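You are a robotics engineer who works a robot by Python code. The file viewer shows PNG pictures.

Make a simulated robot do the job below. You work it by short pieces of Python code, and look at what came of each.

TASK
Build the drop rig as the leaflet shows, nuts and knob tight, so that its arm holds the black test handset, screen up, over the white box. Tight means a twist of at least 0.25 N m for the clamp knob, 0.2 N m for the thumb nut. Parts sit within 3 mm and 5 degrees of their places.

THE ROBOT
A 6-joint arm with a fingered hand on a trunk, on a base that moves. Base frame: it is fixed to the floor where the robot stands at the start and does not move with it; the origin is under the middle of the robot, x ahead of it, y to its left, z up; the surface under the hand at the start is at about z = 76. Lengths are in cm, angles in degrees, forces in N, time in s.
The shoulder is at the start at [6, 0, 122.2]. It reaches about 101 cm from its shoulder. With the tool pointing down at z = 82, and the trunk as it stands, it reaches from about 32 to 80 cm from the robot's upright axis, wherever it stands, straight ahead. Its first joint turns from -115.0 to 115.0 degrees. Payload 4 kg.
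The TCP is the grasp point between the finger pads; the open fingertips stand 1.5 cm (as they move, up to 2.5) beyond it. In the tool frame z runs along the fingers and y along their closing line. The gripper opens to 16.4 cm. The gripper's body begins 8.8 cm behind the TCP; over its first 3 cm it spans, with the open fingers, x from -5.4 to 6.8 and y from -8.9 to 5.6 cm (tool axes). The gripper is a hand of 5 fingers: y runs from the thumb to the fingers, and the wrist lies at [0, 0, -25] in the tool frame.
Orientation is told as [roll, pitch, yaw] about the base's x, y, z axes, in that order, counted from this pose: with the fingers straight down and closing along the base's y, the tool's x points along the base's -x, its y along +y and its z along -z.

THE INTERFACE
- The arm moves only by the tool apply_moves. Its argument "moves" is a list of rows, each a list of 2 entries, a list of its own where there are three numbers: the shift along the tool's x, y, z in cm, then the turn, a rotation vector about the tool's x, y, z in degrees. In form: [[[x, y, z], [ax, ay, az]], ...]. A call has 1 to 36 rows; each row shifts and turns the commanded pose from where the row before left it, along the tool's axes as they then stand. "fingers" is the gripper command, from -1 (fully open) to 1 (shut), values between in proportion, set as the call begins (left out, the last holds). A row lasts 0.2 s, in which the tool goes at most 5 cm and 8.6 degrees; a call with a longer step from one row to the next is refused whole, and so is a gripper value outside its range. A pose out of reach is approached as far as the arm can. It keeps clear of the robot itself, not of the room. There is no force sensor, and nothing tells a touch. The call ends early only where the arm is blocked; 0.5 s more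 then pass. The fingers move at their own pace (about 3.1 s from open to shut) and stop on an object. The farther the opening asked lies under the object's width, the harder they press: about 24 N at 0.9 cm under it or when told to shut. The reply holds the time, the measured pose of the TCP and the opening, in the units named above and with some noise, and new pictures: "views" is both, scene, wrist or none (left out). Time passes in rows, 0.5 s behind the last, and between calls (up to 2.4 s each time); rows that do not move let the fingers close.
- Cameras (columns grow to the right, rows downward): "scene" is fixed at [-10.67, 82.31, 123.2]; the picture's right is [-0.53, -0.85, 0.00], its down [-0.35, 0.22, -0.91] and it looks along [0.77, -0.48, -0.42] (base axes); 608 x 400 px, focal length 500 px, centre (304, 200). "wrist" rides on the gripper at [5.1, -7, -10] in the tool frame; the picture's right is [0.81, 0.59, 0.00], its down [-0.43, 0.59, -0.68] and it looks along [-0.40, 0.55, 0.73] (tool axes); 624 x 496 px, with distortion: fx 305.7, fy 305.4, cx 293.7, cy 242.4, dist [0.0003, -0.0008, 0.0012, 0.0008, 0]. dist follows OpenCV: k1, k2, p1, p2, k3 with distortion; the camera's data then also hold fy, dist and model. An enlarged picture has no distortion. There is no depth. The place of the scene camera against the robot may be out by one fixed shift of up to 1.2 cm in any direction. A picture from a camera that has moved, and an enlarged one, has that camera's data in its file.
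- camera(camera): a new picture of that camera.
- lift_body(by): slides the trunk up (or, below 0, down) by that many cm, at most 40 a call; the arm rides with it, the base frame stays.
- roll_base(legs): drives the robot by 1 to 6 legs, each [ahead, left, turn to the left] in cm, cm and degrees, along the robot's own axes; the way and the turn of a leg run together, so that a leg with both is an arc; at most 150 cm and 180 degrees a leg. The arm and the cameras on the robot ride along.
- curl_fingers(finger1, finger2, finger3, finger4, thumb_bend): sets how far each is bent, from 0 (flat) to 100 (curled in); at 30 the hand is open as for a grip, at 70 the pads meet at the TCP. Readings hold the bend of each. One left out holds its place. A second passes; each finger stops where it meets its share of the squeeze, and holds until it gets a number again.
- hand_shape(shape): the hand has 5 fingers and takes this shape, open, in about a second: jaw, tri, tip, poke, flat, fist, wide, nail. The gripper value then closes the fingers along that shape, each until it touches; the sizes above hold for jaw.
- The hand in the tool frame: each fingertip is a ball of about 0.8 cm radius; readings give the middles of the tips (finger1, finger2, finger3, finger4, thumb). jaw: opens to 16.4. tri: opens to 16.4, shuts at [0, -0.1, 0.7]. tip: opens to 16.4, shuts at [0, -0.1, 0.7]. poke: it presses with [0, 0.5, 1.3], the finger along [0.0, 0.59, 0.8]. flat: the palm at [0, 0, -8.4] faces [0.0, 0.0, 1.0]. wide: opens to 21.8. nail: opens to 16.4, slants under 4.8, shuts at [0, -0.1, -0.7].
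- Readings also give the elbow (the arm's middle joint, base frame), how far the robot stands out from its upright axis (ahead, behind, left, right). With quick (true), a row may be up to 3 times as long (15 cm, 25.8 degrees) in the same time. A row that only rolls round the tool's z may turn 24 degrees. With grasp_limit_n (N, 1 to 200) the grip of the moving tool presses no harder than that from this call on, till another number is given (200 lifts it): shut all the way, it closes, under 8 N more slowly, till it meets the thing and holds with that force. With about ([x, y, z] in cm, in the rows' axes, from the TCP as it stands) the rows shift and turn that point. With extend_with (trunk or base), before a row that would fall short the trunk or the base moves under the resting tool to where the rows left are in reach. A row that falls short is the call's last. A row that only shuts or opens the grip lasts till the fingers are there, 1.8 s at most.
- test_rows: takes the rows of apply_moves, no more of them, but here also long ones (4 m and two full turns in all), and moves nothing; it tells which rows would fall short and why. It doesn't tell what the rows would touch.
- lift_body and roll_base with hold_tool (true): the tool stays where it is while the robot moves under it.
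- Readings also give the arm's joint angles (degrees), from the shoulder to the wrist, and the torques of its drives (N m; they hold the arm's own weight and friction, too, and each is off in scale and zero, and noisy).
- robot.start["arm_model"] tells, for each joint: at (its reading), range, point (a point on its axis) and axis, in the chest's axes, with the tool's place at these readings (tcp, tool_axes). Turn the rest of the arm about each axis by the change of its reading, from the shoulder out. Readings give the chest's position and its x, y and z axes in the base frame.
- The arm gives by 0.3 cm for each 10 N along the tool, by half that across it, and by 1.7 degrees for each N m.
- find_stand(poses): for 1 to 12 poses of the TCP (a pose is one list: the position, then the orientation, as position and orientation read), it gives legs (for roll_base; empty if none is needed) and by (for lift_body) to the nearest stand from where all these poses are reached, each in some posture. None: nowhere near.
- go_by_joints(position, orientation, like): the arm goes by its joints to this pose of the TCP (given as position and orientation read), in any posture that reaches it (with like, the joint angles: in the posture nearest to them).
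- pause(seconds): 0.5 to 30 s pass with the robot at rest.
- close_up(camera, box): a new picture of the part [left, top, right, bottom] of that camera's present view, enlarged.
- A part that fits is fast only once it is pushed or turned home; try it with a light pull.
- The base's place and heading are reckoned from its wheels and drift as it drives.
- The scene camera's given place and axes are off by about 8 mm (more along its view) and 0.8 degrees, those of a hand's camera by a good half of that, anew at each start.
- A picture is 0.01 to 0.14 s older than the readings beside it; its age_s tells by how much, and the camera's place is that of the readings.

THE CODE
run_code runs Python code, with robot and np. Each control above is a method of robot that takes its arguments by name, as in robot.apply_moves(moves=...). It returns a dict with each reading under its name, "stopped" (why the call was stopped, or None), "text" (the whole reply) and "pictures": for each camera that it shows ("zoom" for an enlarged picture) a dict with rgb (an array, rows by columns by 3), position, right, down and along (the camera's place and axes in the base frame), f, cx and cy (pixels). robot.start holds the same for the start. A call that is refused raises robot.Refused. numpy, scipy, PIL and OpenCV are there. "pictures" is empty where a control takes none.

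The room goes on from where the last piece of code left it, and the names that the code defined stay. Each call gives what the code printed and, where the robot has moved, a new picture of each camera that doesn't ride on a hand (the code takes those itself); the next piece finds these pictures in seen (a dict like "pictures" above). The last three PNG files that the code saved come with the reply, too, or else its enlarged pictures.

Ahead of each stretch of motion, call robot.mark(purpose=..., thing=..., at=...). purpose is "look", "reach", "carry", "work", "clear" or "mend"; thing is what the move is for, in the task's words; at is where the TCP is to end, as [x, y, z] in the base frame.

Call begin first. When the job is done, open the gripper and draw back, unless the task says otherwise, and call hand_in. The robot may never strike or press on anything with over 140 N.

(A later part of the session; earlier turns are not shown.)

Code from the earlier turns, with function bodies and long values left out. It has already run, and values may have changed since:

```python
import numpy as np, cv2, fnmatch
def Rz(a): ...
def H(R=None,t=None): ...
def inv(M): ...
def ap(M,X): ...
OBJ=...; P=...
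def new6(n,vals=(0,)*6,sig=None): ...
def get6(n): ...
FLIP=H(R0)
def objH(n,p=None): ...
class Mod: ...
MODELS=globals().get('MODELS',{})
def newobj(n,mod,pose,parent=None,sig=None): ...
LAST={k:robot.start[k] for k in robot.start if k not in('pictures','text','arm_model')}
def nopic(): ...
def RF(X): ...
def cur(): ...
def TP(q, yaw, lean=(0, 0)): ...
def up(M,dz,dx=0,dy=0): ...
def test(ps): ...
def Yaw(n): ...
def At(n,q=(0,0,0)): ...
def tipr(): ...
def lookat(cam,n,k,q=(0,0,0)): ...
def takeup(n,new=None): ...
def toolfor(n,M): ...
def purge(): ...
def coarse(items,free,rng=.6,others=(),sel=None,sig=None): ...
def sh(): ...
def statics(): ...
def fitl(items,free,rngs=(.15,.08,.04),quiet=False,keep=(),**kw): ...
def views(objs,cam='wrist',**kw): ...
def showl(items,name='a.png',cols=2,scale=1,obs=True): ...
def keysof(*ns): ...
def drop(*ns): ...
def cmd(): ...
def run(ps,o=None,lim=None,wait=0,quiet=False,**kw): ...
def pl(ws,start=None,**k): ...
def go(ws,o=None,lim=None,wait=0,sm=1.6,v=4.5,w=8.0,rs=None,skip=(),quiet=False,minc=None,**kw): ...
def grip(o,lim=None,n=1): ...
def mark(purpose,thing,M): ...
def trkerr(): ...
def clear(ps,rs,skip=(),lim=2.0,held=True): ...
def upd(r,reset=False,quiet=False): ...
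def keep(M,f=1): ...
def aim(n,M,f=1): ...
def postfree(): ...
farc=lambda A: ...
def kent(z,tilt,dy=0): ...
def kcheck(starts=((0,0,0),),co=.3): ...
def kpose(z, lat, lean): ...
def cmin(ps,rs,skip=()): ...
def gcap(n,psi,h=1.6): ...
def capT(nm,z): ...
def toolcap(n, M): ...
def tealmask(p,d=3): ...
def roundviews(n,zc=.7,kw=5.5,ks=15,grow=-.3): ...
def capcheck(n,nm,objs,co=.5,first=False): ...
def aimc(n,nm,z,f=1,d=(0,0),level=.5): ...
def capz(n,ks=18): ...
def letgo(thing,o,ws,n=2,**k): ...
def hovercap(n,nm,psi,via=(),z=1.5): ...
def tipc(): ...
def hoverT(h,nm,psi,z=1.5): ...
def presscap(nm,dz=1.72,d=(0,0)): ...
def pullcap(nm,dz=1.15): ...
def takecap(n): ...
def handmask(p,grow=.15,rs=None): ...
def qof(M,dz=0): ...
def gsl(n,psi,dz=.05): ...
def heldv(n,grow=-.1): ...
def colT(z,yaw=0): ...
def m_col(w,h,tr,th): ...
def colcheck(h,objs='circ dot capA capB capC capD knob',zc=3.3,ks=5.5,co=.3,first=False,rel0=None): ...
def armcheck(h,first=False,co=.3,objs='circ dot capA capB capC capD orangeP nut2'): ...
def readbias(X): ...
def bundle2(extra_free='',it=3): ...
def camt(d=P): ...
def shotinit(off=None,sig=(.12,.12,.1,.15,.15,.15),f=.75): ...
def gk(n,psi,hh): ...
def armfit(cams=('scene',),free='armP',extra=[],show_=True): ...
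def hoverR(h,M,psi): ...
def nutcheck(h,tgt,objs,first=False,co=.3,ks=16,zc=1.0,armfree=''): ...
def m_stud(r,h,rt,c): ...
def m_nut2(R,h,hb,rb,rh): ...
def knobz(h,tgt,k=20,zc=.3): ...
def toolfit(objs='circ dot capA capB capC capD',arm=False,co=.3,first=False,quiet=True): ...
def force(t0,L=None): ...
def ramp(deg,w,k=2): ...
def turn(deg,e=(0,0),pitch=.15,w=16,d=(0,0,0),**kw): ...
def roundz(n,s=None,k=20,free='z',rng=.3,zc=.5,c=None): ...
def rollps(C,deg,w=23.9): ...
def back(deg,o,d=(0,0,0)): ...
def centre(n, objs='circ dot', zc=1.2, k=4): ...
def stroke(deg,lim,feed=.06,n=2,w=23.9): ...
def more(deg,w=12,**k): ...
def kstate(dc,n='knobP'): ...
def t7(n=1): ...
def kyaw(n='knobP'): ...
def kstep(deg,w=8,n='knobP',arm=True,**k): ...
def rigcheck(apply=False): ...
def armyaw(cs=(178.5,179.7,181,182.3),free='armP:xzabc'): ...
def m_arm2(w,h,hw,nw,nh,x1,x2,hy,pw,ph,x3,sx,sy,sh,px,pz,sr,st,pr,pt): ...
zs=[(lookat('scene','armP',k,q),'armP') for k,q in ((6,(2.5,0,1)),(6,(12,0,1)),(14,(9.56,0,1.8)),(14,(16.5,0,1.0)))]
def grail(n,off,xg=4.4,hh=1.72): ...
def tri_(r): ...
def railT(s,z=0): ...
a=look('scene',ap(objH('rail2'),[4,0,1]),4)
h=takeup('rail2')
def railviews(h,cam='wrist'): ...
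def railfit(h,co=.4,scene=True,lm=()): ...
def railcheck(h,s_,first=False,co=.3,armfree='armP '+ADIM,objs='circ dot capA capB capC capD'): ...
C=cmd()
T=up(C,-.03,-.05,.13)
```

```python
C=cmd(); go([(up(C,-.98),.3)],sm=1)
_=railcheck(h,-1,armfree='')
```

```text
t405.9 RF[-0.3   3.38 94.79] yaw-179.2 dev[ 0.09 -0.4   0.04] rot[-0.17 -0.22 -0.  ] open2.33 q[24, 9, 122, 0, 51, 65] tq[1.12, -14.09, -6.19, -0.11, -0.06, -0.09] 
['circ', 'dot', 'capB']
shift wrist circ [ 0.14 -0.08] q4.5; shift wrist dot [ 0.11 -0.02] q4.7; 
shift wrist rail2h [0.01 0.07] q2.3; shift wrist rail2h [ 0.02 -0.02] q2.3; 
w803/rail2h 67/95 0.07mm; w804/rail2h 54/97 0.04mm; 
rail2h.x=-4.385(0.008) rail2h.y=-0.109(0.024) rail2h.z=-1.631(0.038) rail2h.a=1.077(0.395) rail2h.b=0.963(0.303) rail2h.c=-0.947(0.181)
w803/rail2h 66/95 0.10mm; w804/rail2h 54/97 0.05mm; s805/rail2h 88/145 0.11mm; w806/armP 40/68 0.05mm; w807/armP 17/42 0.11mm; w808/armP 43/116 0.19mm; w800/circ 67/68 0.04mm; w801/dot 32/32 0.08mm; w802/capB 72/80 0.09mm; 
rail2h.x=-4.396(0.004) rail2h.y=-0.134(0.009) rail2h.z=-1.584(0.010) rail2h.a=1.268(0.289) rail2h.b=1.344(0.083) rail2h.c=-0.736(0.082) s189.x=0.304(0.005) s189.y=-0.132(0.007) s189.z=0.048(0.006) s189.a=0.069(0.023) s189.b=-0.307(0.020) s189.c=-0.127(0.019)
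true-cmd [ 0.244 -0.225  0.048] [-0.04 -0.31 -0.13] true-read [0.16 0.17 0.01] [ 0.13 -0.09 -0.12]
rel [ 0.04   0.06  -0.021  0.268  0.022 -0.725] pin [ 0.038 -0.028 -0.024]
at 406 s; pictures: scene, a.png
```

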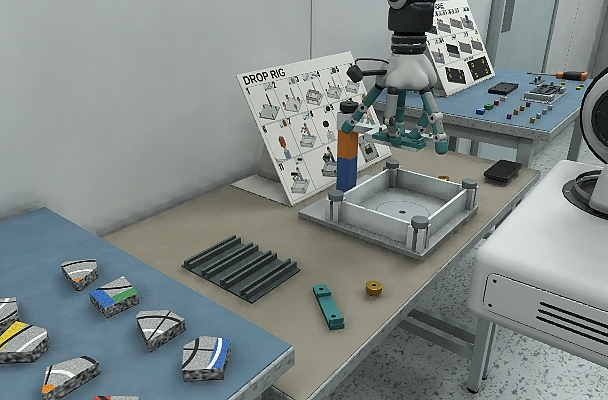

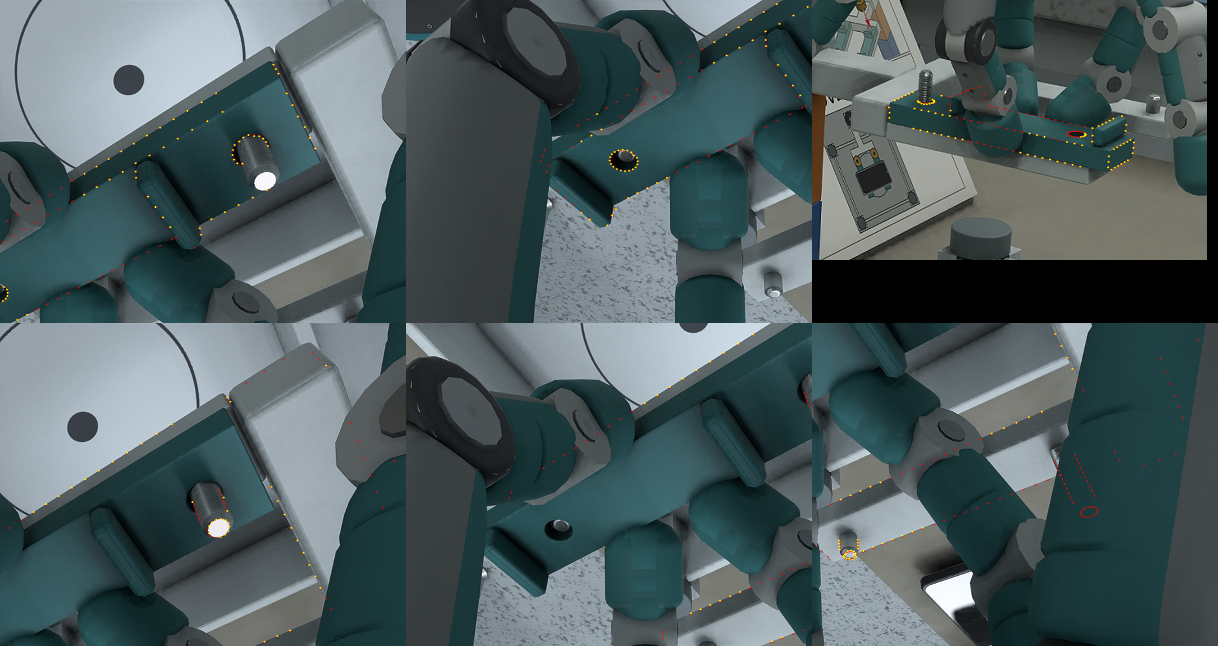

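```python
def placerail(new,s_,h):
    OBJ[h]['ghost']=True; newobj(new,'rail',[P['arm_sx'],s_*P['arm_sy'],P['arm_ph'],0,0,0],'armP',sig=(.06,.06,.05,.5,.3,1)); OBJ[new]['free']='xyc'
placerail('railL',-1,h)
def grail(n,off,xg=4.4,hh=1.58): return TP([*At(n,(xg,0,0))[:2],P['table.z']+hh],Yaw(n)+off)@H(None,[0,.15,0])
C=cmd(); g=grail('rail1',180)
W0=[(up(C,1.5),1.2),up(C,4.3)]
ws=[TP([-3,16,99.5],-140),TP([-6,29,92],-85),up(g,6),(up(g,2.9),1.4)]
ps=pl(ws,start=W0[-1],w=8.3); c=clear(ps,tri_(3.2),lim=2.5); t=test(pl(W0,sm=1)+ps[1:]+[g])
assert 'every row' in t and min(x[0] for x in c.values())>.7
letgo('teal rail',4.6,W0,n=2,sm=1)
s=lookat('scene','railL',7,(4,0,.5)); fitl([(s,'railL')],'railL:xzbc',thr=.8); drop('railL'); P['railL.z']=P['arm_ph']; P['railL.b']=0
mark('reach','teal rail',g); go(ws,w=8.3)
shotinit(); it=[(lookat('wrist','rail1',3,q),'rail1') for q in ((1,0,.5),(7.5,0,.5))]+views('nut1 capB capA circ'); print([n for p,n in it],tipr())
coarse(it[:2],sh()+':xy',.5); fitl(it,sh()+' rail1:xyc',keep=keysof('rail1'),thr=.8); trkerr(); print(At('rail1'),Yaw('rail1'))
showl(it[:2]+[(s,'railL')],cols=3,scale=.7); purge()
```

```text
rows 21 clear {'rail1': (1.8, 21.0, 20)}
every row is in reach
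fingertips at the last pose, as now bent (base frame): [[29.4, 47.3, 77.4], [39.3, 49.1, 76.9], [41.5, 48.4, 76.9], [47.5, 41.8, 77.0], [39.3, 45.5, 76.9]]
t408.6 RF[-0.3   3.38 99.09] yaw-179.2 dev[ 0.05 -0.22  0.22] rot[-0.17 -0.22 -0.  ] open4.56 q[24, 5, 120, 0, 57, 65] tq[0.68, -13.05, -7.29, -0.1, 0.08, -0.03] 
s809/railL 144/146 0.09mm; 
railL.x=9.576(0.012) railL.z=0.767(0.006) railL.b=0.105(0.084) railL.c=-0.422(0.241)
t413.2 RF[-5.98 33.65 80.39] yaw-38.1 dev[-0.21 -0.39 -0.  ] rot[-0.22  0.04  0.3 ] open4.56 q[-22, 20, 137, 0, 23, -30] tq[0.24, -14.26, -4.04, -0.12, 0.08, 0.02] 
['rail1', 'rail1', 'nut1'] [11.96   3.082  3.094 11.906  3.14 ]
shift wrist rail1 [ 0.09 -0.02] q3.6; shift wrist rail1 [ 0.14 -0.04] q3.3; 
w810/rail1 99/123 0.04mm; w811/rail1 100/116 0.05mm; w812/nut1 73/75 0.11mm; 
s191.x=0.131(0.007) s191.y=-0.304(0.008) s191.z=-0.024(0.007) s191.a=-0.182(0.100) s191.b=-0.164(0.083) s191.c=0.075(0.048) rail1.x=44.008(0.003) rail1.y=45.937(0.003) rail1.c=161.539(0.039)
true-cmd [ 0.023 -0.33  -0.024] [-0.23 -0.09  0.08] true-read [ 0.23  0.06 -0.02] [-0.01 -0.14 -0.22]
[-2.609 30.82  75.914] 141.92022248688087
at 413 s; pictures: scene, a.png
```

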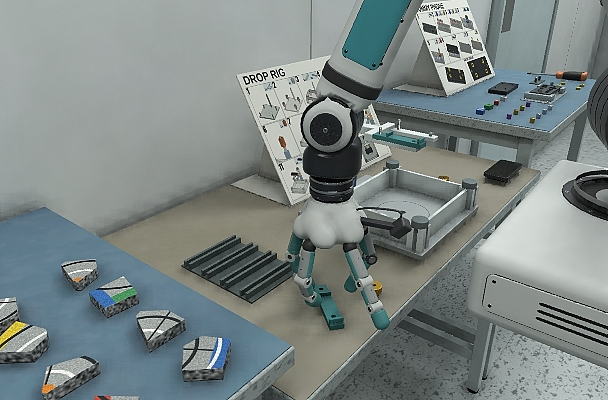

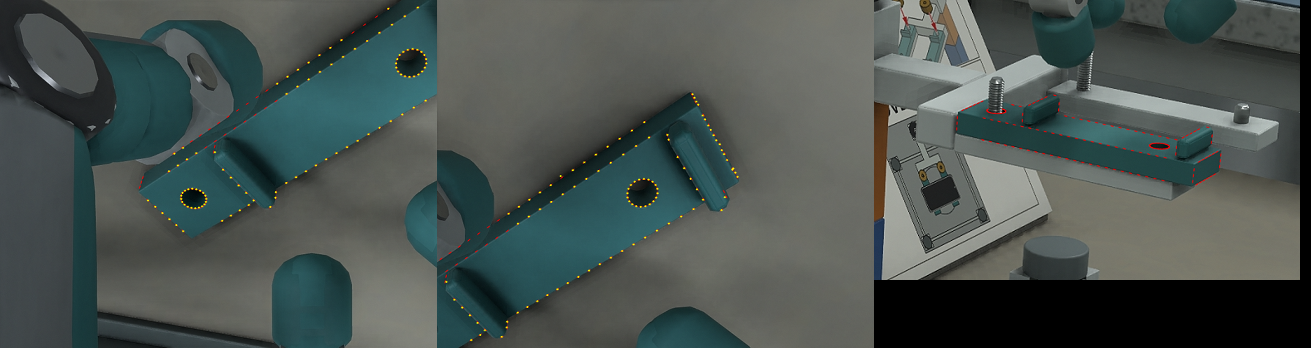

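```python
g=grail('rail1',180,hh=1.53); T0r=np.array(LAST['joint torques']); K=keep(g,.8)
go([(up(K,.5),1.3),(K,.35)],sm=1); F=force(T0r); print('F',F)
shotinit(); hw=railviews('rail1'); fitl(hw,sh(),thr=.8,quiet=True); X=inv(cur()@FLIP)@objH('rail1'); print('in hand',ap(X,[4.4,0,0]).round(2)); drop('rail1'); nopic()
```

```text
t414.4 RF[-6.   33.92 77.47] yaw-38.1 dev[-0.1  -0.49  0.2 ] rot[-0.26 -0.01  0.37] open4.58 q[-22, 25, 136, 0, 19, -29] tq[1.12, -14.05, -2.88, -0.15, 0.07, -0.09] 
F [-0.3  1.8  2.3]
in hand [-0.13 -0.14 -1.73]
at 414 s; pictures: scene, z.png
```

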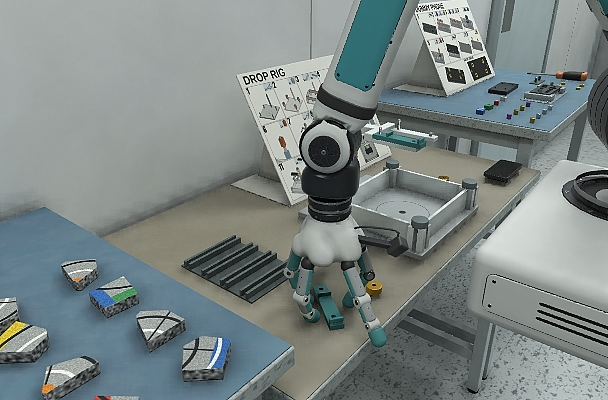

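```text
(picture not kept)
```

```python
T1=np.array(LAST['joint torques']); grip(0,lim=6,n=4); print('dF',force(T1),np.array(LAST['fingertips']).round(2).tolist(),LAST['bend'])
shotinit(); h=takeup('rail1'); P[h+'.z']=-1.6; hw,hs=railfit(h); showl(hw+hs,cols=3,scale=.7); drop(h)
```

```text
t416.1 RF[-6.   33.92 77.47] yaw-38.1 dev[-0.1  -0.48  0.16] rot[-0.4  -0.03  0.37] open2.29 q[-22, 25, 136, 0, 19, -29] tq[0.77, -14.53, -2.75, -0.07, -0.16, -0.1] 
dF [-0.1 -1.1  0.6] [[10.64, -3.49, -0.53], [1.06, 1.6, 0.61], [-0.92, 1.61, 0.6], [-10.7, -3.48, -0.56], [0.02, -1.87, 0.6]] [12.0, 65.0, 65.0, 11.0, 64.0]
shift wrist rail1h [ 0.03 -0.16] q2.3; shift wrist rail1h [ 0.04 -0.19] q3.3; 
w815/rail1h 52/106 0.07mm; w816/rail1h 73/102 0.07mm; 
rail1h.x=4.245(0.007) rail1h.y=-0.140(0.014) rail1h.z=-1.683(0.015) rail1h.a=0.044(0.420) rail1h.b=0.347(0.218) rail1h.c=180.685(0.145)
at 416 s; pictures: scene, a.png
```

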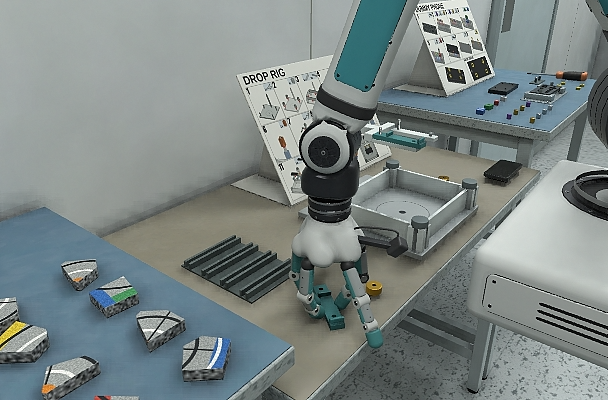

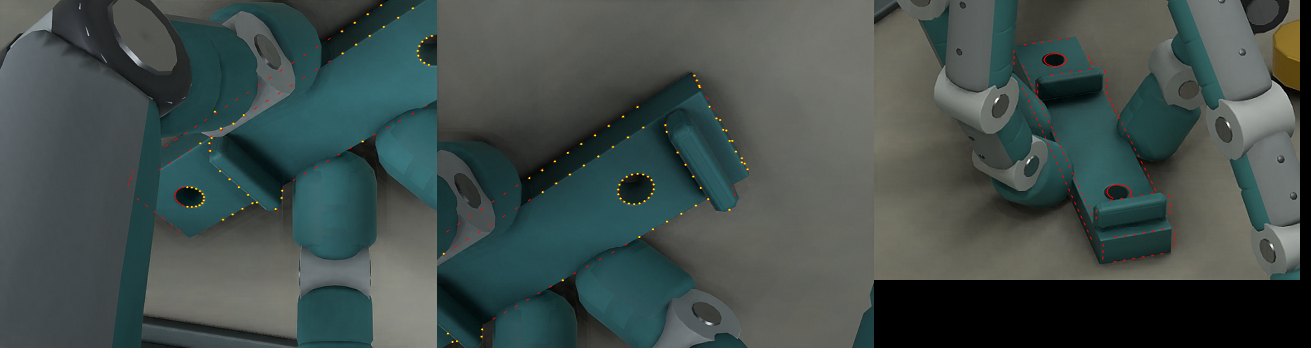

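```python
C=cmd(); T=up(toolfor(h,railT(1,P['arm_sh']+.8)),-.05,-.2,.2); print(RF(T[:3,3]),qof(T))
ws=[(up(C,1.3),.7),(up(C,4,0,-1),2.5),TP([-5,24,93],-25),TP([-2.5,10,100],-8),up(T,1.8,-.5,1.5),(T,.9)]
ps=pl(ws,v=4); c=clear(ps,[10.4,1.9,1.9,10.4,1.8],lim=3); t=test(ps)
assert 'every row' in t and min(x[0] for k,x in c.items() if 'table' not in k)>.65
mark('carry','teal rail',toolfor(h,railT(1))); go(ws,v=4); print(tipr())
_=railcheck(h,1,True,.5)
```

```text
[-0.027 -3.386 97.764] ([31, 10, 116, 0, 54, -121], 0.0)
rows 19 clear {'table': (-0.12, 0.0, 34), 'armP': (2.9, 19.0, 13), 'knobP': (2.99, 14.7, 27), 'held:table': (-0.13, 0.0, 41), 'held:armP': (1.09, 19.0, 42)}
every row is in reach
fingertips at the last pose, as now bent (base frame): [[49.2, 7.7, 98.2], [56.5, 15.5, 97.2], [58.4, 16.3, 97.2], [69.3, 14.8, 98.4], [58.7, 12.7, 97.2]]
t420.8 RF[-0.03 -3.39 97.76] yaw0.0 dev[ 0.03 -0.31  0.11] rot[-0.19 -0.14  0.02] open2.20 q[32, 10, 116, 0, 54, -121] tq[0.37, -14.82, -7.09, -0.23, -0.2, 0.01] 
[ 9.338  1.919  1.924 10.553  1.89 ]
['circ', 'dot', 'capD']
shift wrist circ [0.11 0.09] q4.6; shift wrist dot [0.11 0.04] q4.6; 
shift wrist rail1h [-0.06 -0.02] q2.3; shift wrist rail1h [-0.03  0.03] q2.7; 
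w821/rail1h 48/109 0.05mm; w822/rail1h 69/99 0.08mm; 
rail1h.x=4.287(0.007) rail1h.y=-0.199(0.015) rail1h.z=-1.701(0.017) rail1h.a=3.408(0.474) rail1h.b=0.290(0.241) rail1h.c=179.603(0.151)
w821/rail1h 48/108 0.08mm; w822/rail1h 68/99 0.05mm; s823/rail1h 77/152 0.09mm; w824/armP 23/104 0.16mm; w825/armP 25/60 0.24mm; w826/armP 20/77 0.26mm; w818/circ 80/81 0.03mm; w819/dot 32/32 0.08mm; w820/capD 76/81 0.12mm; 
rail1h.x=4.292(0.004) rail1h.y=-0.219(0.011) rail1h.z=-1.675(0.011) rail1h.a=3.142(0.322) rail1h.b=-0.103(0.088) rail1h.c=179.386(0.089) s194.x=0.163(0.007) s194.y=-0.092(0.011) s194.z=-0.111(0.007) s194.a=0.013(0.033) s194.b=-0.131(0.021) s194.c=0.011(0.024) armP.x=13.910(0.004) armP.y=-0.028(0.005) armP.z=14.890(0.008) armP.a=0.035(0.033) armP.b=-0.018(0.035) armP.c=180.697(0.018) arm_sh=2.186(0.005) arm_pz=0.707(0.005) arm_sx=9.528(0.005) arm_sy=3.573(0.003) arm_px=16.480(0.005) arm_sr=0.272(0.002) arm_pr=0.292(0.003) arm_ph=0.754(0.007) arm_pw=1.982(0.010) arm_x3=17.657(0.009) arm_x2=8.336(0.006) arm_x1=6.662(0.006) arm_hy=4.469(0.012) arm_nh=1.572(0.007)
true-cmd [ 0.122 -0.141 -0.111] [-0.03 -0.13  0.01] true-read [ 0.09  0.17 -0.22] [ 0.15  0.01 -0.01]
rel [ 0.024  0.026  2.842 -3.055  0.608 -1.279] pin [ 0.024 -0.131  2.776]
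at 421 s; pictures: scene, a.png
```

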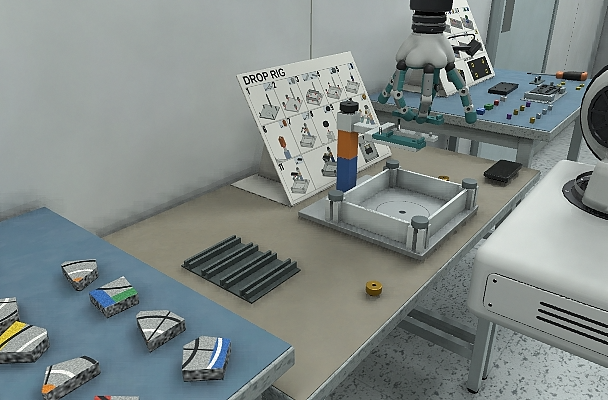

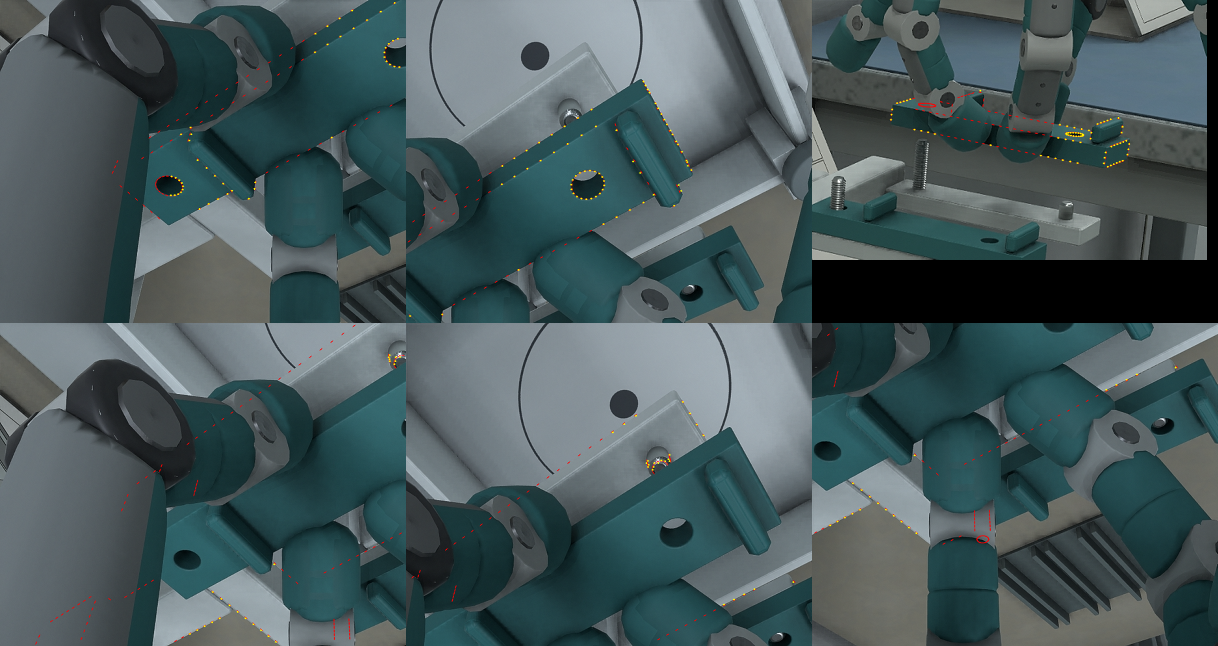

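```python
go([(aim(h,railT(1,P['arm_sh']+.28),.9),.5)],sm=1,w=2)
_=railcheck(h,1,armfree='')
```

```text
t421.7 RF[ 0.02 -3.38 97.42] yaw1.3 dev[ 0.13 -0.29  0.03] rot[-0.12 -0.2   0.14] open2.20 q[30, 10, 117, -3, 52, -119] tq[0.35, -15.44, -6.98, -0.26, -0.27, 0.0] 
['circ', 'dot', 'capD']
shift wrist circ [ 0.02 -0.19] q4.5; shift wrist dot [ 0.02 -0.21] q4.7; 
shift wrist rail1h [0. 0.] q2.8; shift wrist rail1h [-0.01 -0.01] q3.0; 
w830/rail1h 51/109 0.07mm; w831/rail1h 70/100 0.08mm; 
rail1h.x=4.299(0.007) rail1h.y=-0.194(0.014) rail1h.z=-1.669(0.017) rail1h.a=1.643(0.462) rail1h.b=-0.469(0.232) rail1h.c=179.806(0.149)
w830/rail1h 51/109 0.08mm; w831/rail1h 69/100 0.05mm; s832/rail1h 76/152 0.07mm; w833/armP 14/89 0.15mm; w834/armP 9/41 0.13mm; w835/armP 18/73 0.12mm; w827/circ 75/75 0.02mm; w828/dot 20/20 0.07mm; w829/capD 76/80 0.12mm; 
rail1h.x=4.305(0.004) rail1h.y=-0.211(0.012) rail1h.z=-1.645(0.012) rail1h.a=1.446(0.328) rail1h.b=-0.849(0.098) rail1h.c=179.593(0.090) s195.x=0.203(0.012) s195.y=-0.003(0.015) s195.z=-0.114(0.008) s195.a=0.285(0.045) s195.b=-0.195(0.031) s195.c=-0.149(0.032)
true-cmd [ 0.191 -0.07  -0.115] [ 0.2  -0.28 -0.15] true-read [ 0.06  0.22 -0.15] [ 0.32 -0.08 -0.28]
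rel [-0.098 -0.061  2.504  1.46   0.925  0.066] pin [-0.097 -0.051  2.391]
at 422 s; pictures: scene, a.png
```

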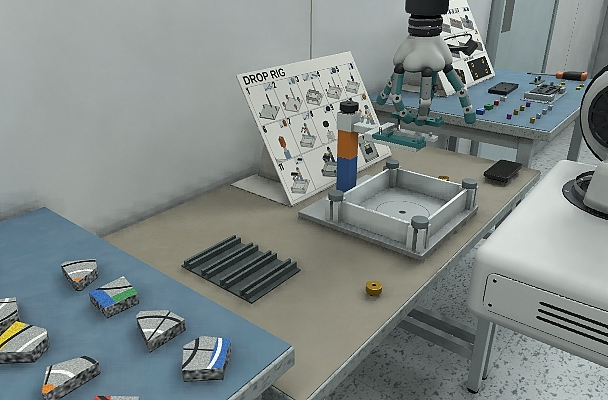

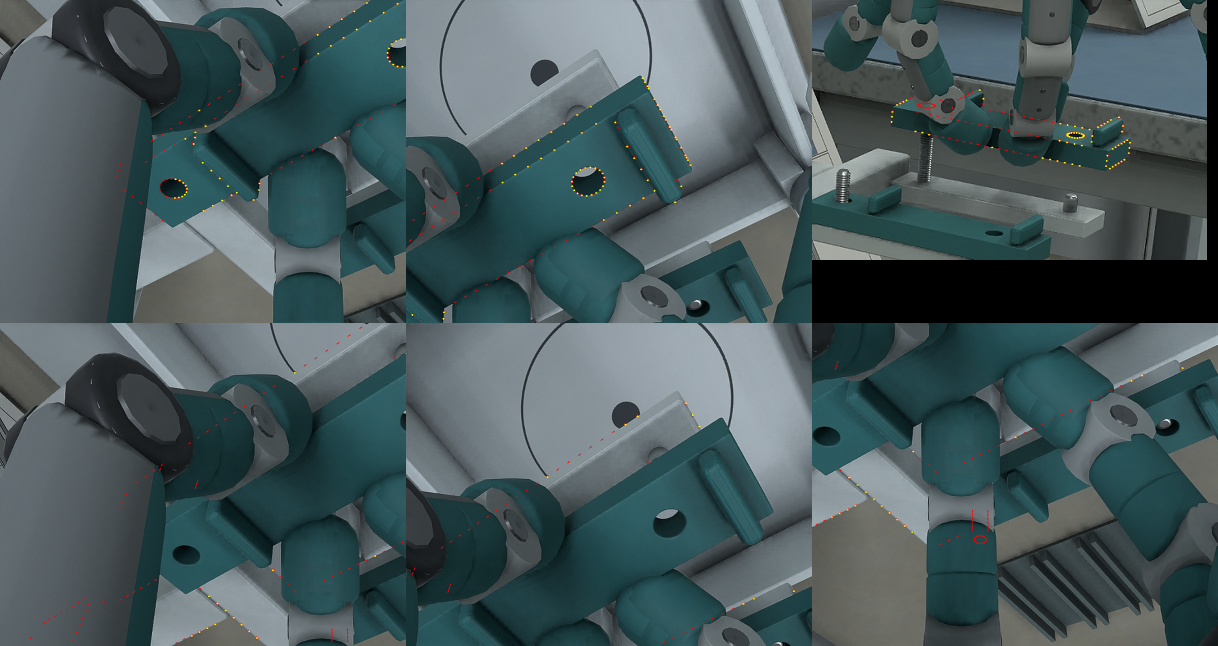

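```python
P[h+'.a']+=.5; P[h+'.b']+=.3
go([(aim(h,railT(1,2.32),.95),.25),(aim(h,railT(1,1.95),.95),.3),(aim(h,railT(1,1.0),.95),.45)],sm=1)
_=railcheck(h,1,armfree='')
```

```text
t423.1 RF[-0.05 -3.47 95.96] yaw1.2 dev[ 0.18 -0.28 -0.02] rot[-0.2 -0.   0.1] open2.20 q[31, 12, 117, -3, 51, -119] tq[0.38, -15.61, -7.08, -0.26, -0.21, -0.03] 
['circ', 'dot', 'capD']
shift wrist circ [-0.06  0.  ] q4.4; shift wrist dot [-0.09  0.09] q4.7; 
shift wrist rail1h [ 0.02 -0.02] q2.6; shift wrist rail1h [ 0.   -0.01] q3.2; 
w839/rail1h 48/100 0.07mm; w840/rail1h 70/100 0.07mm; 
rail1h.x=4.302(0.007) rail1h.y=-0.192(0.015) rail1h.z=-1.662(0.018) rail1h.a=1.729(0.476) rail1h.b=-0.603(0.237) rail1h.c=179.782(0.148)
w839/rail1h 48/102 0.09mm; w840/rail1h 70/100 0.08mm; s841/rail1h 76/146 0.08mm; w842/armP 22/105 0.16mm; w843/armP 11/46 0.14mm; w844/armP 25/88 0.16mm; w836/circ 67/70 0.03mm; w837/dot 32/32 0.08mm; w838/capD 76/80 0.09mm; 
rail1h.x=4.306(0.004) rail1h.y=-0.205(0.011) rail1h.z=-1.645(0.012) rail1h.a=1.455(0.335) rail1h.b=-0.882(0.097) rail1h.c=179.635(0.089) s196.x=0.182(0.010) s196.y=0.018(0.013) s196.z=-0.073(0.007) s196.a=0.051(0.045) s196.b=-0.035(0.030) s196.c=0.065(0.031)
true-cmd [ 0.178 -0.043 -0.073] [ 0.04 -0.05  0.06] true-read [ 0.    0.24 -0.05] [ 0.24 -0.05 -0.04]
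rel [ 0.008 -0.04   1.026  0.643  0.122  0.258] pin [ 0.009 -0.008  1.012]
at 423 s; pictures: scene, a.png
```

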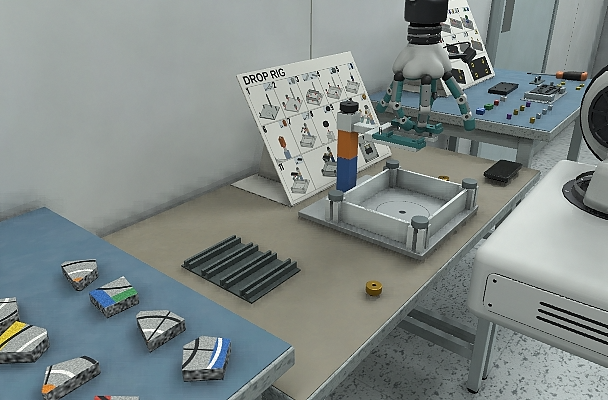

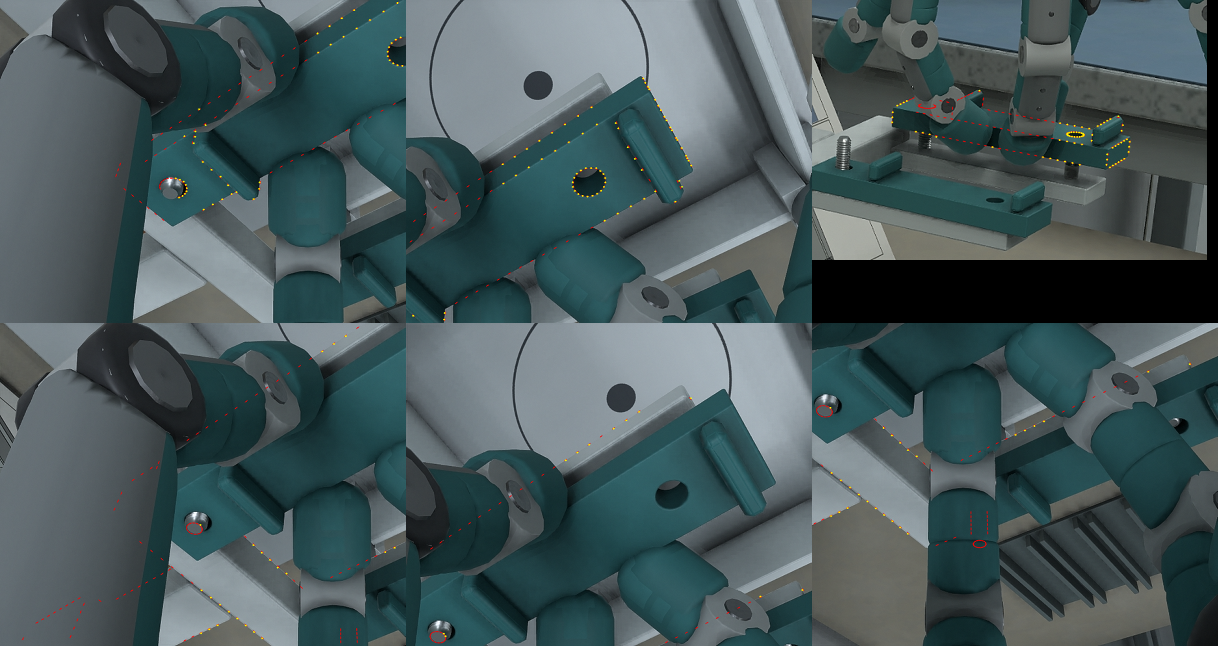

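```python
C=cmd(); go([(up(C,-1.1),.3)],sm=1)
_=railcheck(h,1,armfree='')
```

```text
t424.6 RF[-0.05 -3.47 94.86] yaw1.2 dev[ 0.2  -0.16 -0.05] rot[ 0.  -0.1  0.1] open2.29 q[31, 13, 117, -3, 50, -119] tq[0.83, -14.31, -6.68, -0.33, -0.2, -0.05] 
['circ', 'dot', 'capD']
shift wrist circ [ 0.06 -0.06] q4.4; shift wrist dot [0.02 0.03] q4.7; 
shift wrist rail1h [0.02 0.03] q2.5; shift wrist rail1h [0.03 0.01] q3.3; 
w848/rail1h 49/96 0.07mm; w849/rail1h 70/99 0.08mm; 
rail1h.x=4.283(0.007) rail1h.y=-0.134(0.015) rail1h.z=-1.588(0.018) rail1h.a=2.480(0.465) rail1h.b=-0.402(0.236) rail1h.c=180.415(0.145)
w848/rail1h 52/97 0.09mm; w849/rail1h 68/99 0.07mm; s850/rail1h 76/146 0.09mm; w851/armP 24/113 0.19mm; w852/armP 8/50 0.05mm; w853/armP 32/84 0.23mm; w845/circ 64/69 0.04mm; w846/dot 32/32 0.07mm; w847/capD 77/80 0.10mm; 
rail1h.x=4.289(0.004) rail1h.y=-0.141(0.011) rail1h.z=-1.578(0.011) rail1h.a=2.319(0.320) rail1h.b=-0.669(0.095) rail1h.c=180.286(0.089) s197.x=0.145(0.006) s197.y=0.040(0.009) s197.z=-0.078(0.006) s197.a=-0.108(0.034) s197.b=-0.173(0.021) s197.c=-0.062(0.024)
true-cmd [ 0.15  -0.01  -0.079] [-0.16 -0.13 -0.06] true-read [-0.05  0.15 -0.02] [-0.16 -0.03 -0.16]
rel [ 0.05  -0.124 -0.009 -0.023 -0.024  0.772] pin [ 0.052 -0.03  -0.006]
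at 425 s; pictures: scene, a.png
```

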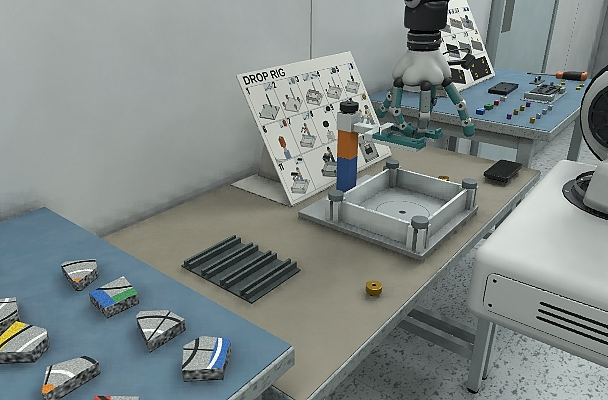

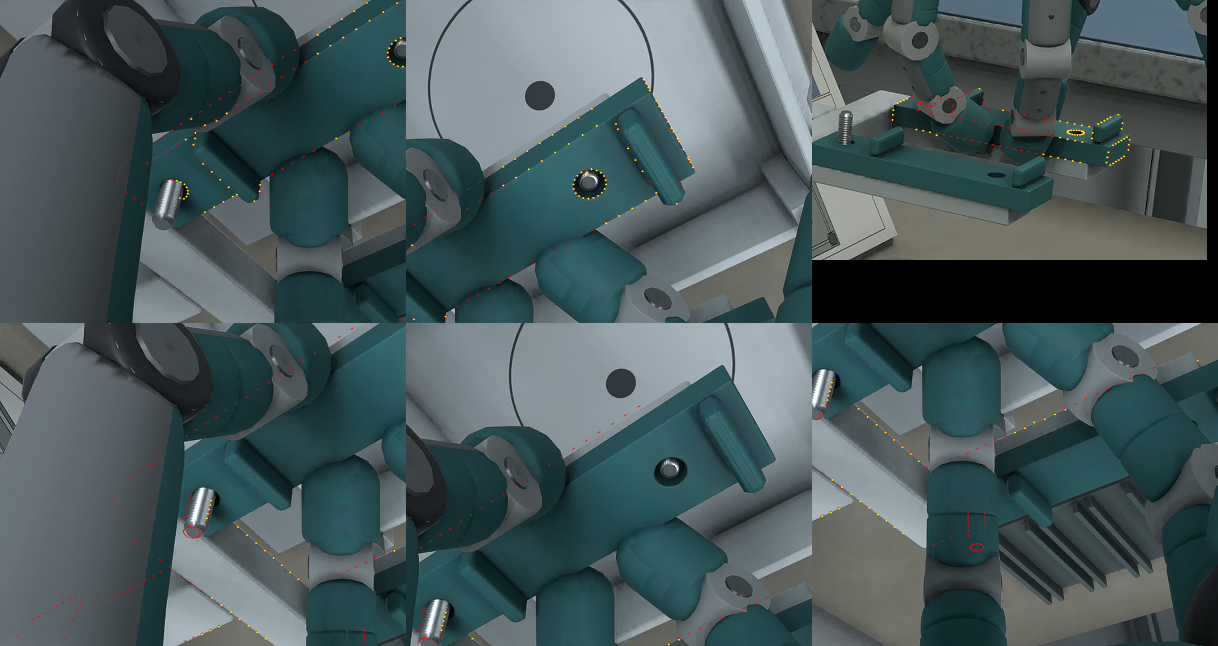

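```python
placerail('railR',1,h)
C=cmd(); letgo('teal rail',4.4,[(up(C,1.5),1.2),up(C,4.6,-2,1)],n=2,sm=1,lim=14)
clear([cmd(),cmd()],9,lim=3,held=False)
upd(robot.hand_shape(shape='jaw')); print(tipr())
def m_rail2(L,w,h,x1,x2,rh,r1,r2,rt,rz,rw,rr):
    m=Mod(); m.box(x1,x1+L,-w/2,w/2,0,h,n=[24,6],nv=3,r=.02,wb=.7)
    for x in (0,x2): m.ring(x,0,rh,h,1,20,hole=True)
    for x in (r1,r2): m.box(x-rt/2,x+rt/2,-rw/2,rw/2,h-.1,h+rz,n=[3,12],nv=5,r=rr,wb=0,crease=False)
    return m
drop('rail1','rail2'); P['rail_rw']=2.1; P['rail_rr']=.12; MODELS['rail']=(m_rail2,MODELS['rail'][1]+['rail_rw','rail_rr'])
zs=[(lookat('scene',n,k,q),n) for n in ('railL','railR') for k,q in ((18,(1.2,0,1.2)),(18,(7.6,0,1.2)))]
fitl(zs,'railL:xzc railR:xzc rail_rz rail_rt rail_r1 rail_r2',rngs=(.1,.06,.04),thr=.6)
a=lookat('scene','nut1',24,(0,0,.8)); fitl([(a,'nut1')],'nut_rb',rngs=(.25,.1,.05),thr=.6)
showl(zs+[(a,'nut1')],cols=3,scale=.8)
```

```text
Traceback (most recent call last):
  File "code224", line 2, in <module>
    C=cmd(); letgo('teal rail',4.4,[(up(C,1.5),1.2),up(C,4.6,-2,1)],n=2,sm=1,lim=14)
             ~~~~~^^^^^^^^^^^^^^^^^^^^^^^^^^^^^^^^^^^^^^^^^^^^^^^^^^^^^^^^^^^^^^^^^^
  File "code120", line 2, in letgo
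    ps=pl(ws,**k); mark('clear',thing,ps[-1]); return run([ps[0]]*n+ps,o=o)
TypeError: plan() got an unexpected keyword argument 'lim'
at 425 s; pictures: none, as the robot has not moved
```

```python
def letgo(thing,o,ws,n=2,lim=None,**k):
    ps=pl(ws,**k); mark('clear',thing,ps[-1]); return run([ps[0]]*n+ps,o=o,lim=lim)
C=cmd(); letgo('teal rail',4.4,[(up(C,1.5),1.2),up(C,4.6,-2,1)],n=2,sm=1,lim=14)
c=clear([cmd(),cmd()],9,lim=3,held=False); assert all(x[0]>.8 for x in c.values())
upd(robot.hand_shape(shape='jaw')); print(tipr())
def m_rail2(L,w,h,x1,x2,rh,r1,r2,rt,rz,rw,rr):
    m=Mod(); m.box(x1,x1+L,-w/2,w/2,0,h,n=[24,6],nv=3,r=.02,wb=.7)
    for x in (0,x2): m.ring(x,0,rh,h,1,20,hole=True)
    for x in (r1,r2): m.box(x-rt/2,x+rt/2,-rw/2,rw/2,h-.1,h+rz,n=[3,12],nv=5,r=rr,wb=0,crease=False)
    return m
drop('rail1','rail2'); P['rail_rw']=2.1; P['rail_rr']=.12; MODELS['rail']=(m_rail2,MODELS['rail'][1]+['rail_rw','rail_rr'])
zs=[(lookat('scene',n,k,q),n) for n in ('railL','railR') for k,q in ((18,(1.2,0,1.2)),(18,(7.6,0,1.2)))]
fitl(zs,'railL:xzc railR:xzc rail_rz rail_rt rail_r1 rail_r2',rngs=(.1,.06,.04),thr=.6)
a=lookat('scene','nut1',24,(0,0,.8)); fitl([(a,'nut1')],'nut_rb',rngs=(.25,.1,.05),thr=.6)
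showl(zs+[(a,'nut1')],cols=3,scale=.8)
```

```text
t427.3 RF[-2.05 -2.47 99.46] yaw1.2 dev[ 0.13 -0.35  0.09] rot[-0.1 -0.1  0.1] open4.45 q[31, 5, 119, -3, 55, -120] tq[0.71, -13.43, -7.43, -0.26, 0.03, -0.06] 
rows 1 clear {'armP': (2.56, 0.0, 20), 'railL': (2.67, 0.0, 20)}
t428.2 RF[-2.05 -2.47 99.46] yaw1.2 dev[ 0.05 -0.34 -0.01] rot[ 0.  -0.1  0.1] open15.44 q[31, 5, 119, -3, 55, -120] tq[0.5, -13.37, -7.42, -0.21, -0.09, -0.04] 
[9.095 8.848 8.774 9.057 8.91 ]
s854/railL 92/92 0.05mm; s855/railL 92/95 0.07mm; s856/railR 93/93 0.05mm; s857/railR 82/97 0.06mm; 
railL.x=9.571(0.006) railL.z=0.765(0.004) railL.c=-0.840(0.107) railR.x=9.567(0.006) railR.z=0.760(0.004) railR.c=-0.023(0.120) rail_rz=0.775(0.005) rail_rt=0.457(0.007) rail_r1=1.933(0.006) rail_r2=8.340(0.006)
s858/nut1 87/87 0.08mm; 
nut_rb=0.569(0.012)
at 428 s; pictures: scene, a.png
```

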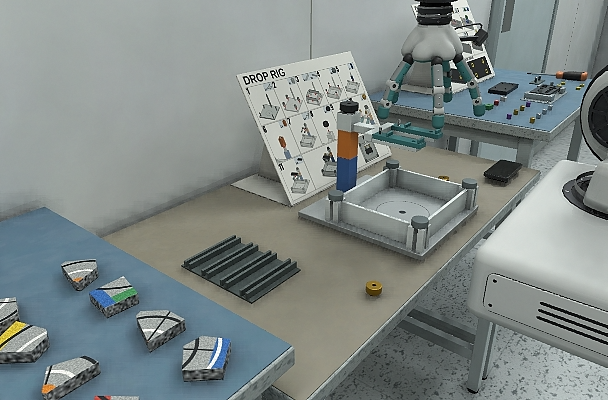

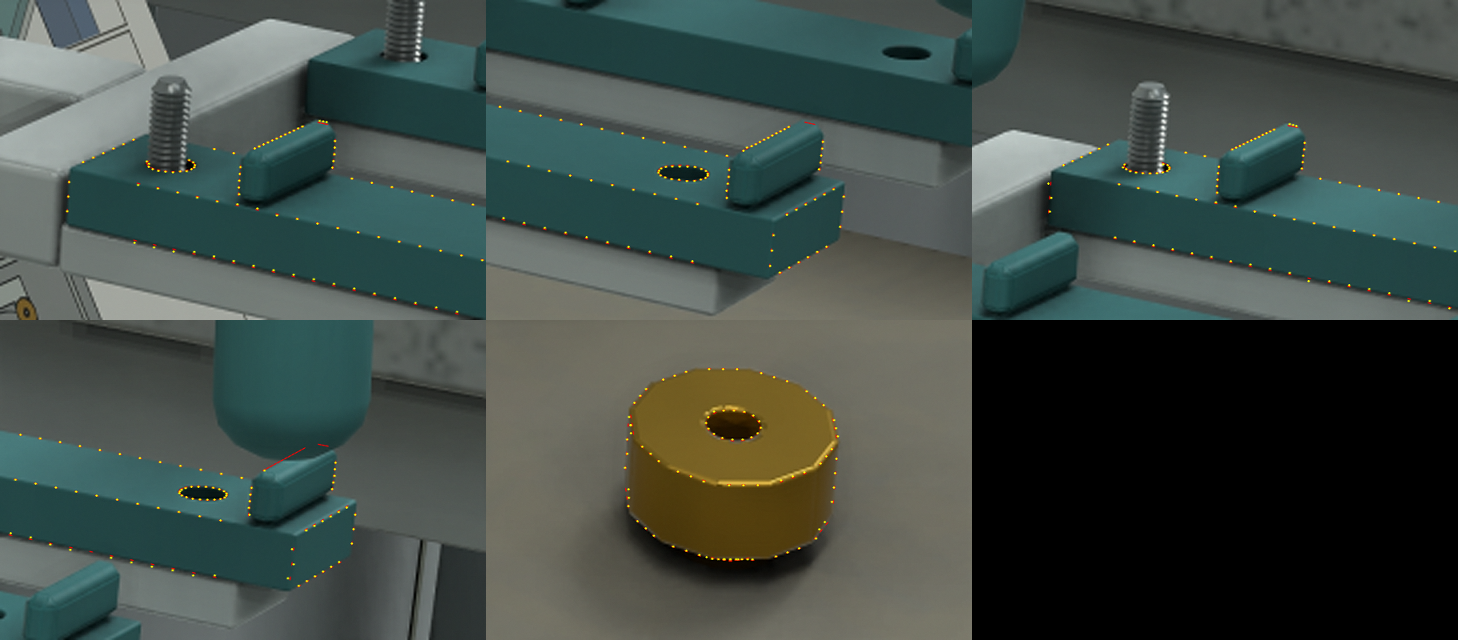

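```python
shotinit(); it=views('circ dot capA capD knobP'); rw=[(lookat('wrist',n,3,q),n) for n in ('railL','railR') for q in ((1,0,.8),(7,0,.8))]+[(lookat('wrist','armP',3,(8.5,0,1.2)),'armP')]
coarse([x for x in it if x[1] in('circ','dot')],sh()+':xyabc',.4,others=statics()); fitl(it+rw,sh()+' railL:xyc railR:xyc armP',rngs=(.12,.07,.04),thr=.8,keep=keysof('armP','railL','railR')); drop('knobP')
C=cmd(); g=gk('nut1',20,2.3); print(qof(g))
ws=[TP([-6,12,98],8),up(g,9,0,-1),up(g,5.5),(up(g,2.6),1.4)]
ps=pl(ws); clear(ps[:7],8,lim=2.5); c=clear(ps[5:],5,lim=2.5); t=test(ps+[g]); assert 'every row' in t
mark('reach','thumb nut',g); go(ws,o=4.2)
shotinit(); it=views('nut1 capA capB'); print([n for p,n in it])
coarse(it[:1],sh()+':xy',.4,others=statics()); fitl(it,sh()+' nut1:xyc',keep=keysof('nut1')); trkerr(); print(At('nut1'),Yaw('nut1'))
showl(it+rw[:4],cols=3,scale=.6); purge()
```

```text
shift wrist circ [0.05 0.03] q4.7; 
w859/circ 99/99 0.03mm; w860/capD 9/81 0.36mm; w861/railL 173/175 0.11mm; w862/railL 178/180 0.10mm; w863/railR 148/150 0.09mm; w864/railR 172/174 0.11mm; w865/armP 78/169 0.26mm; 
s199.x=0.155(0.008) s199.y=-0.011(0.009) s199.z=-0.136(0.007) s199.a=-0.008(0.024) s199.b=-0.029(0.020) s199.c=0.018(0.041) railL.x=9.561(0.004) railL.y=-3.546(0.006) railL.c=-0.881(0.060) railR.x=9.571(0.004) railR.y=3.558(0.006) railR.c=0.059(0.055) armP.x=13.912(0.001) armP.y=-0.026(0.004) armP.z=14.899(0.003) armP.a=-0.006(0.016) armP.b=-0.065(0.016) armP.c=180.702(0.016)
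([-11, 20, 145, 0, 16, -98], 0.0)
rows 6 clear {'armP': (1.8, 2.7, 27), 'railL': (0.55, 4.7, 34), 'railR': (2.31, 2.7, 34)}
rows 7 clear {}
every row is in reach
fingertips at the last pose, as now bent (base frame): [[34.9, 31.1, 77.4], [31.1, 40.9, 77.4], [39.1, 47.6, 77.4], [48.1, 42.1, 77.6], [45.5, 31.8, 77.6]]
t431.2 RF[-9.06 25.66 80.81] yaw20.0 dev[ 0.04 -0.36 -0.2 ] rot[-0.34 -0.23  0.13] open4.12 q[-10, 14, 146, -1, 20, -98] tq[0.17, -12.55, -3.19, -0.15, -0.17, 0.0] 
['nut1']
shift wrist nut1 [-0.02 -0.05] q3.5; 
w866/nut1 29/78 0.04mm; 
s200.x=0.168(0.014) s200.y=-0.053(0.032) s200.z=-0.133(0.051) s200.a=-0.224(0.146) s200.b=-0.241(0.149) s200.c=0.017(0.150) nut1.x=39.661(0.002) nut1.y=38.911(0.002) nut1.c=26.781(0.625)
true-cmd [ 0.141 -0.106 -0.134] [-0.29 -0.15  0.02] true-read [0.1  0.25 0.07] [ 0.05  0.08 -0.12]
[-9.062 25.662 75.914] 7.162355399039484
at 431 s; pictures: scene, a.png
```

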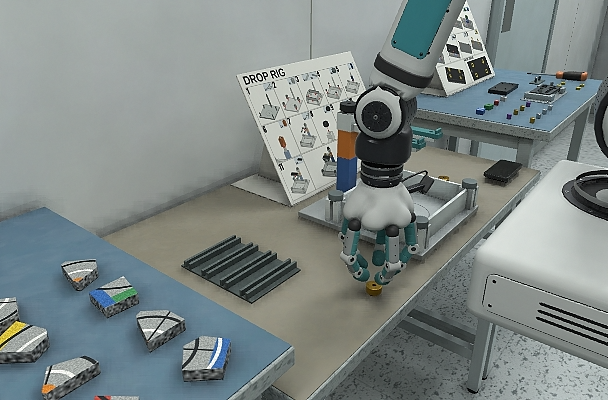

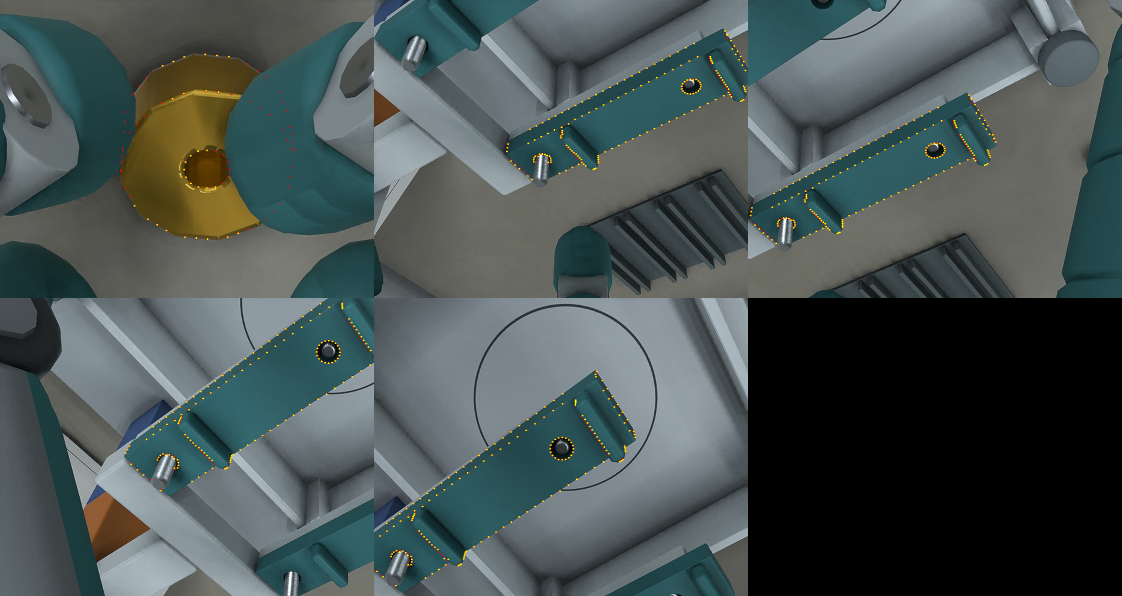

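```python
g=gk('nut1',20,2.25); K=keep(g,.8)
go([(K,1.3)],sm=1); T1=np.array(LAST['joint torques']); shotinit(); z0=RF(cur()[:3,3])[2]-P['table.z']; print('tcp over table',z0)
grip(0,lim=7,n=3); print('dF',force(T1),tipr(),tipc(),np.array(LAST['fingertips'])[:,2])
shotinit(); h=takeup('nut1'); v=get6(h); new6(h,v,sig=(.2,.2,.1,2,2,8)); hw,hs=roundviews(h,zc=1,kw=6,ks=20); fitl(hw,h,rngs=(.15,.08,.04),thr=.6); showl(hw+hs,cols=2,scale=.9); drop(h)
```

```text
t432.8 RF[-9.17 25.75 78.3 ] yaw20.0 dev[-0.08 -0.25  0.04] rot[-0.17  0.01 -0.05] open4.17 q[-10, 19, 145, 0, 16, -100] tq[0.83, -13.58, -2.94, -0.08, 0.08, -0.1] 
tcp over table 2.493655962683505
t434.6 RF[-9.17 25.75 78.3 ] yaw20.0 dev[-0.09 -0.26  0.03] rot[-0.17  0.01 -0.05] open1.85 q[-10, 19, 145, 0, 16, -100] tq[0.5, -12.97, -2.91, -0.14, -0.06, -0.02] 
dF [-0.4 -0.6  2.6] [1.696 1.928 1.996 1.791 1.422] (array([-0.048,  0.26 ]), np.float64(1.776660790665654)) [0.66 0.63 0.68 0.59 0.69]
w867/nut1h 24/78 0.09mm; 
nut1h.x=0.119(0.047) nut1h.y=0.163(0.058) nut1h.z=-2.461(0.066) nut1h.a=0.265(1.314) nut1h.b=-0.618(1.093) nut1h.c=-14.030(3.816)
at 435 s; pictures: scene, a.png
```

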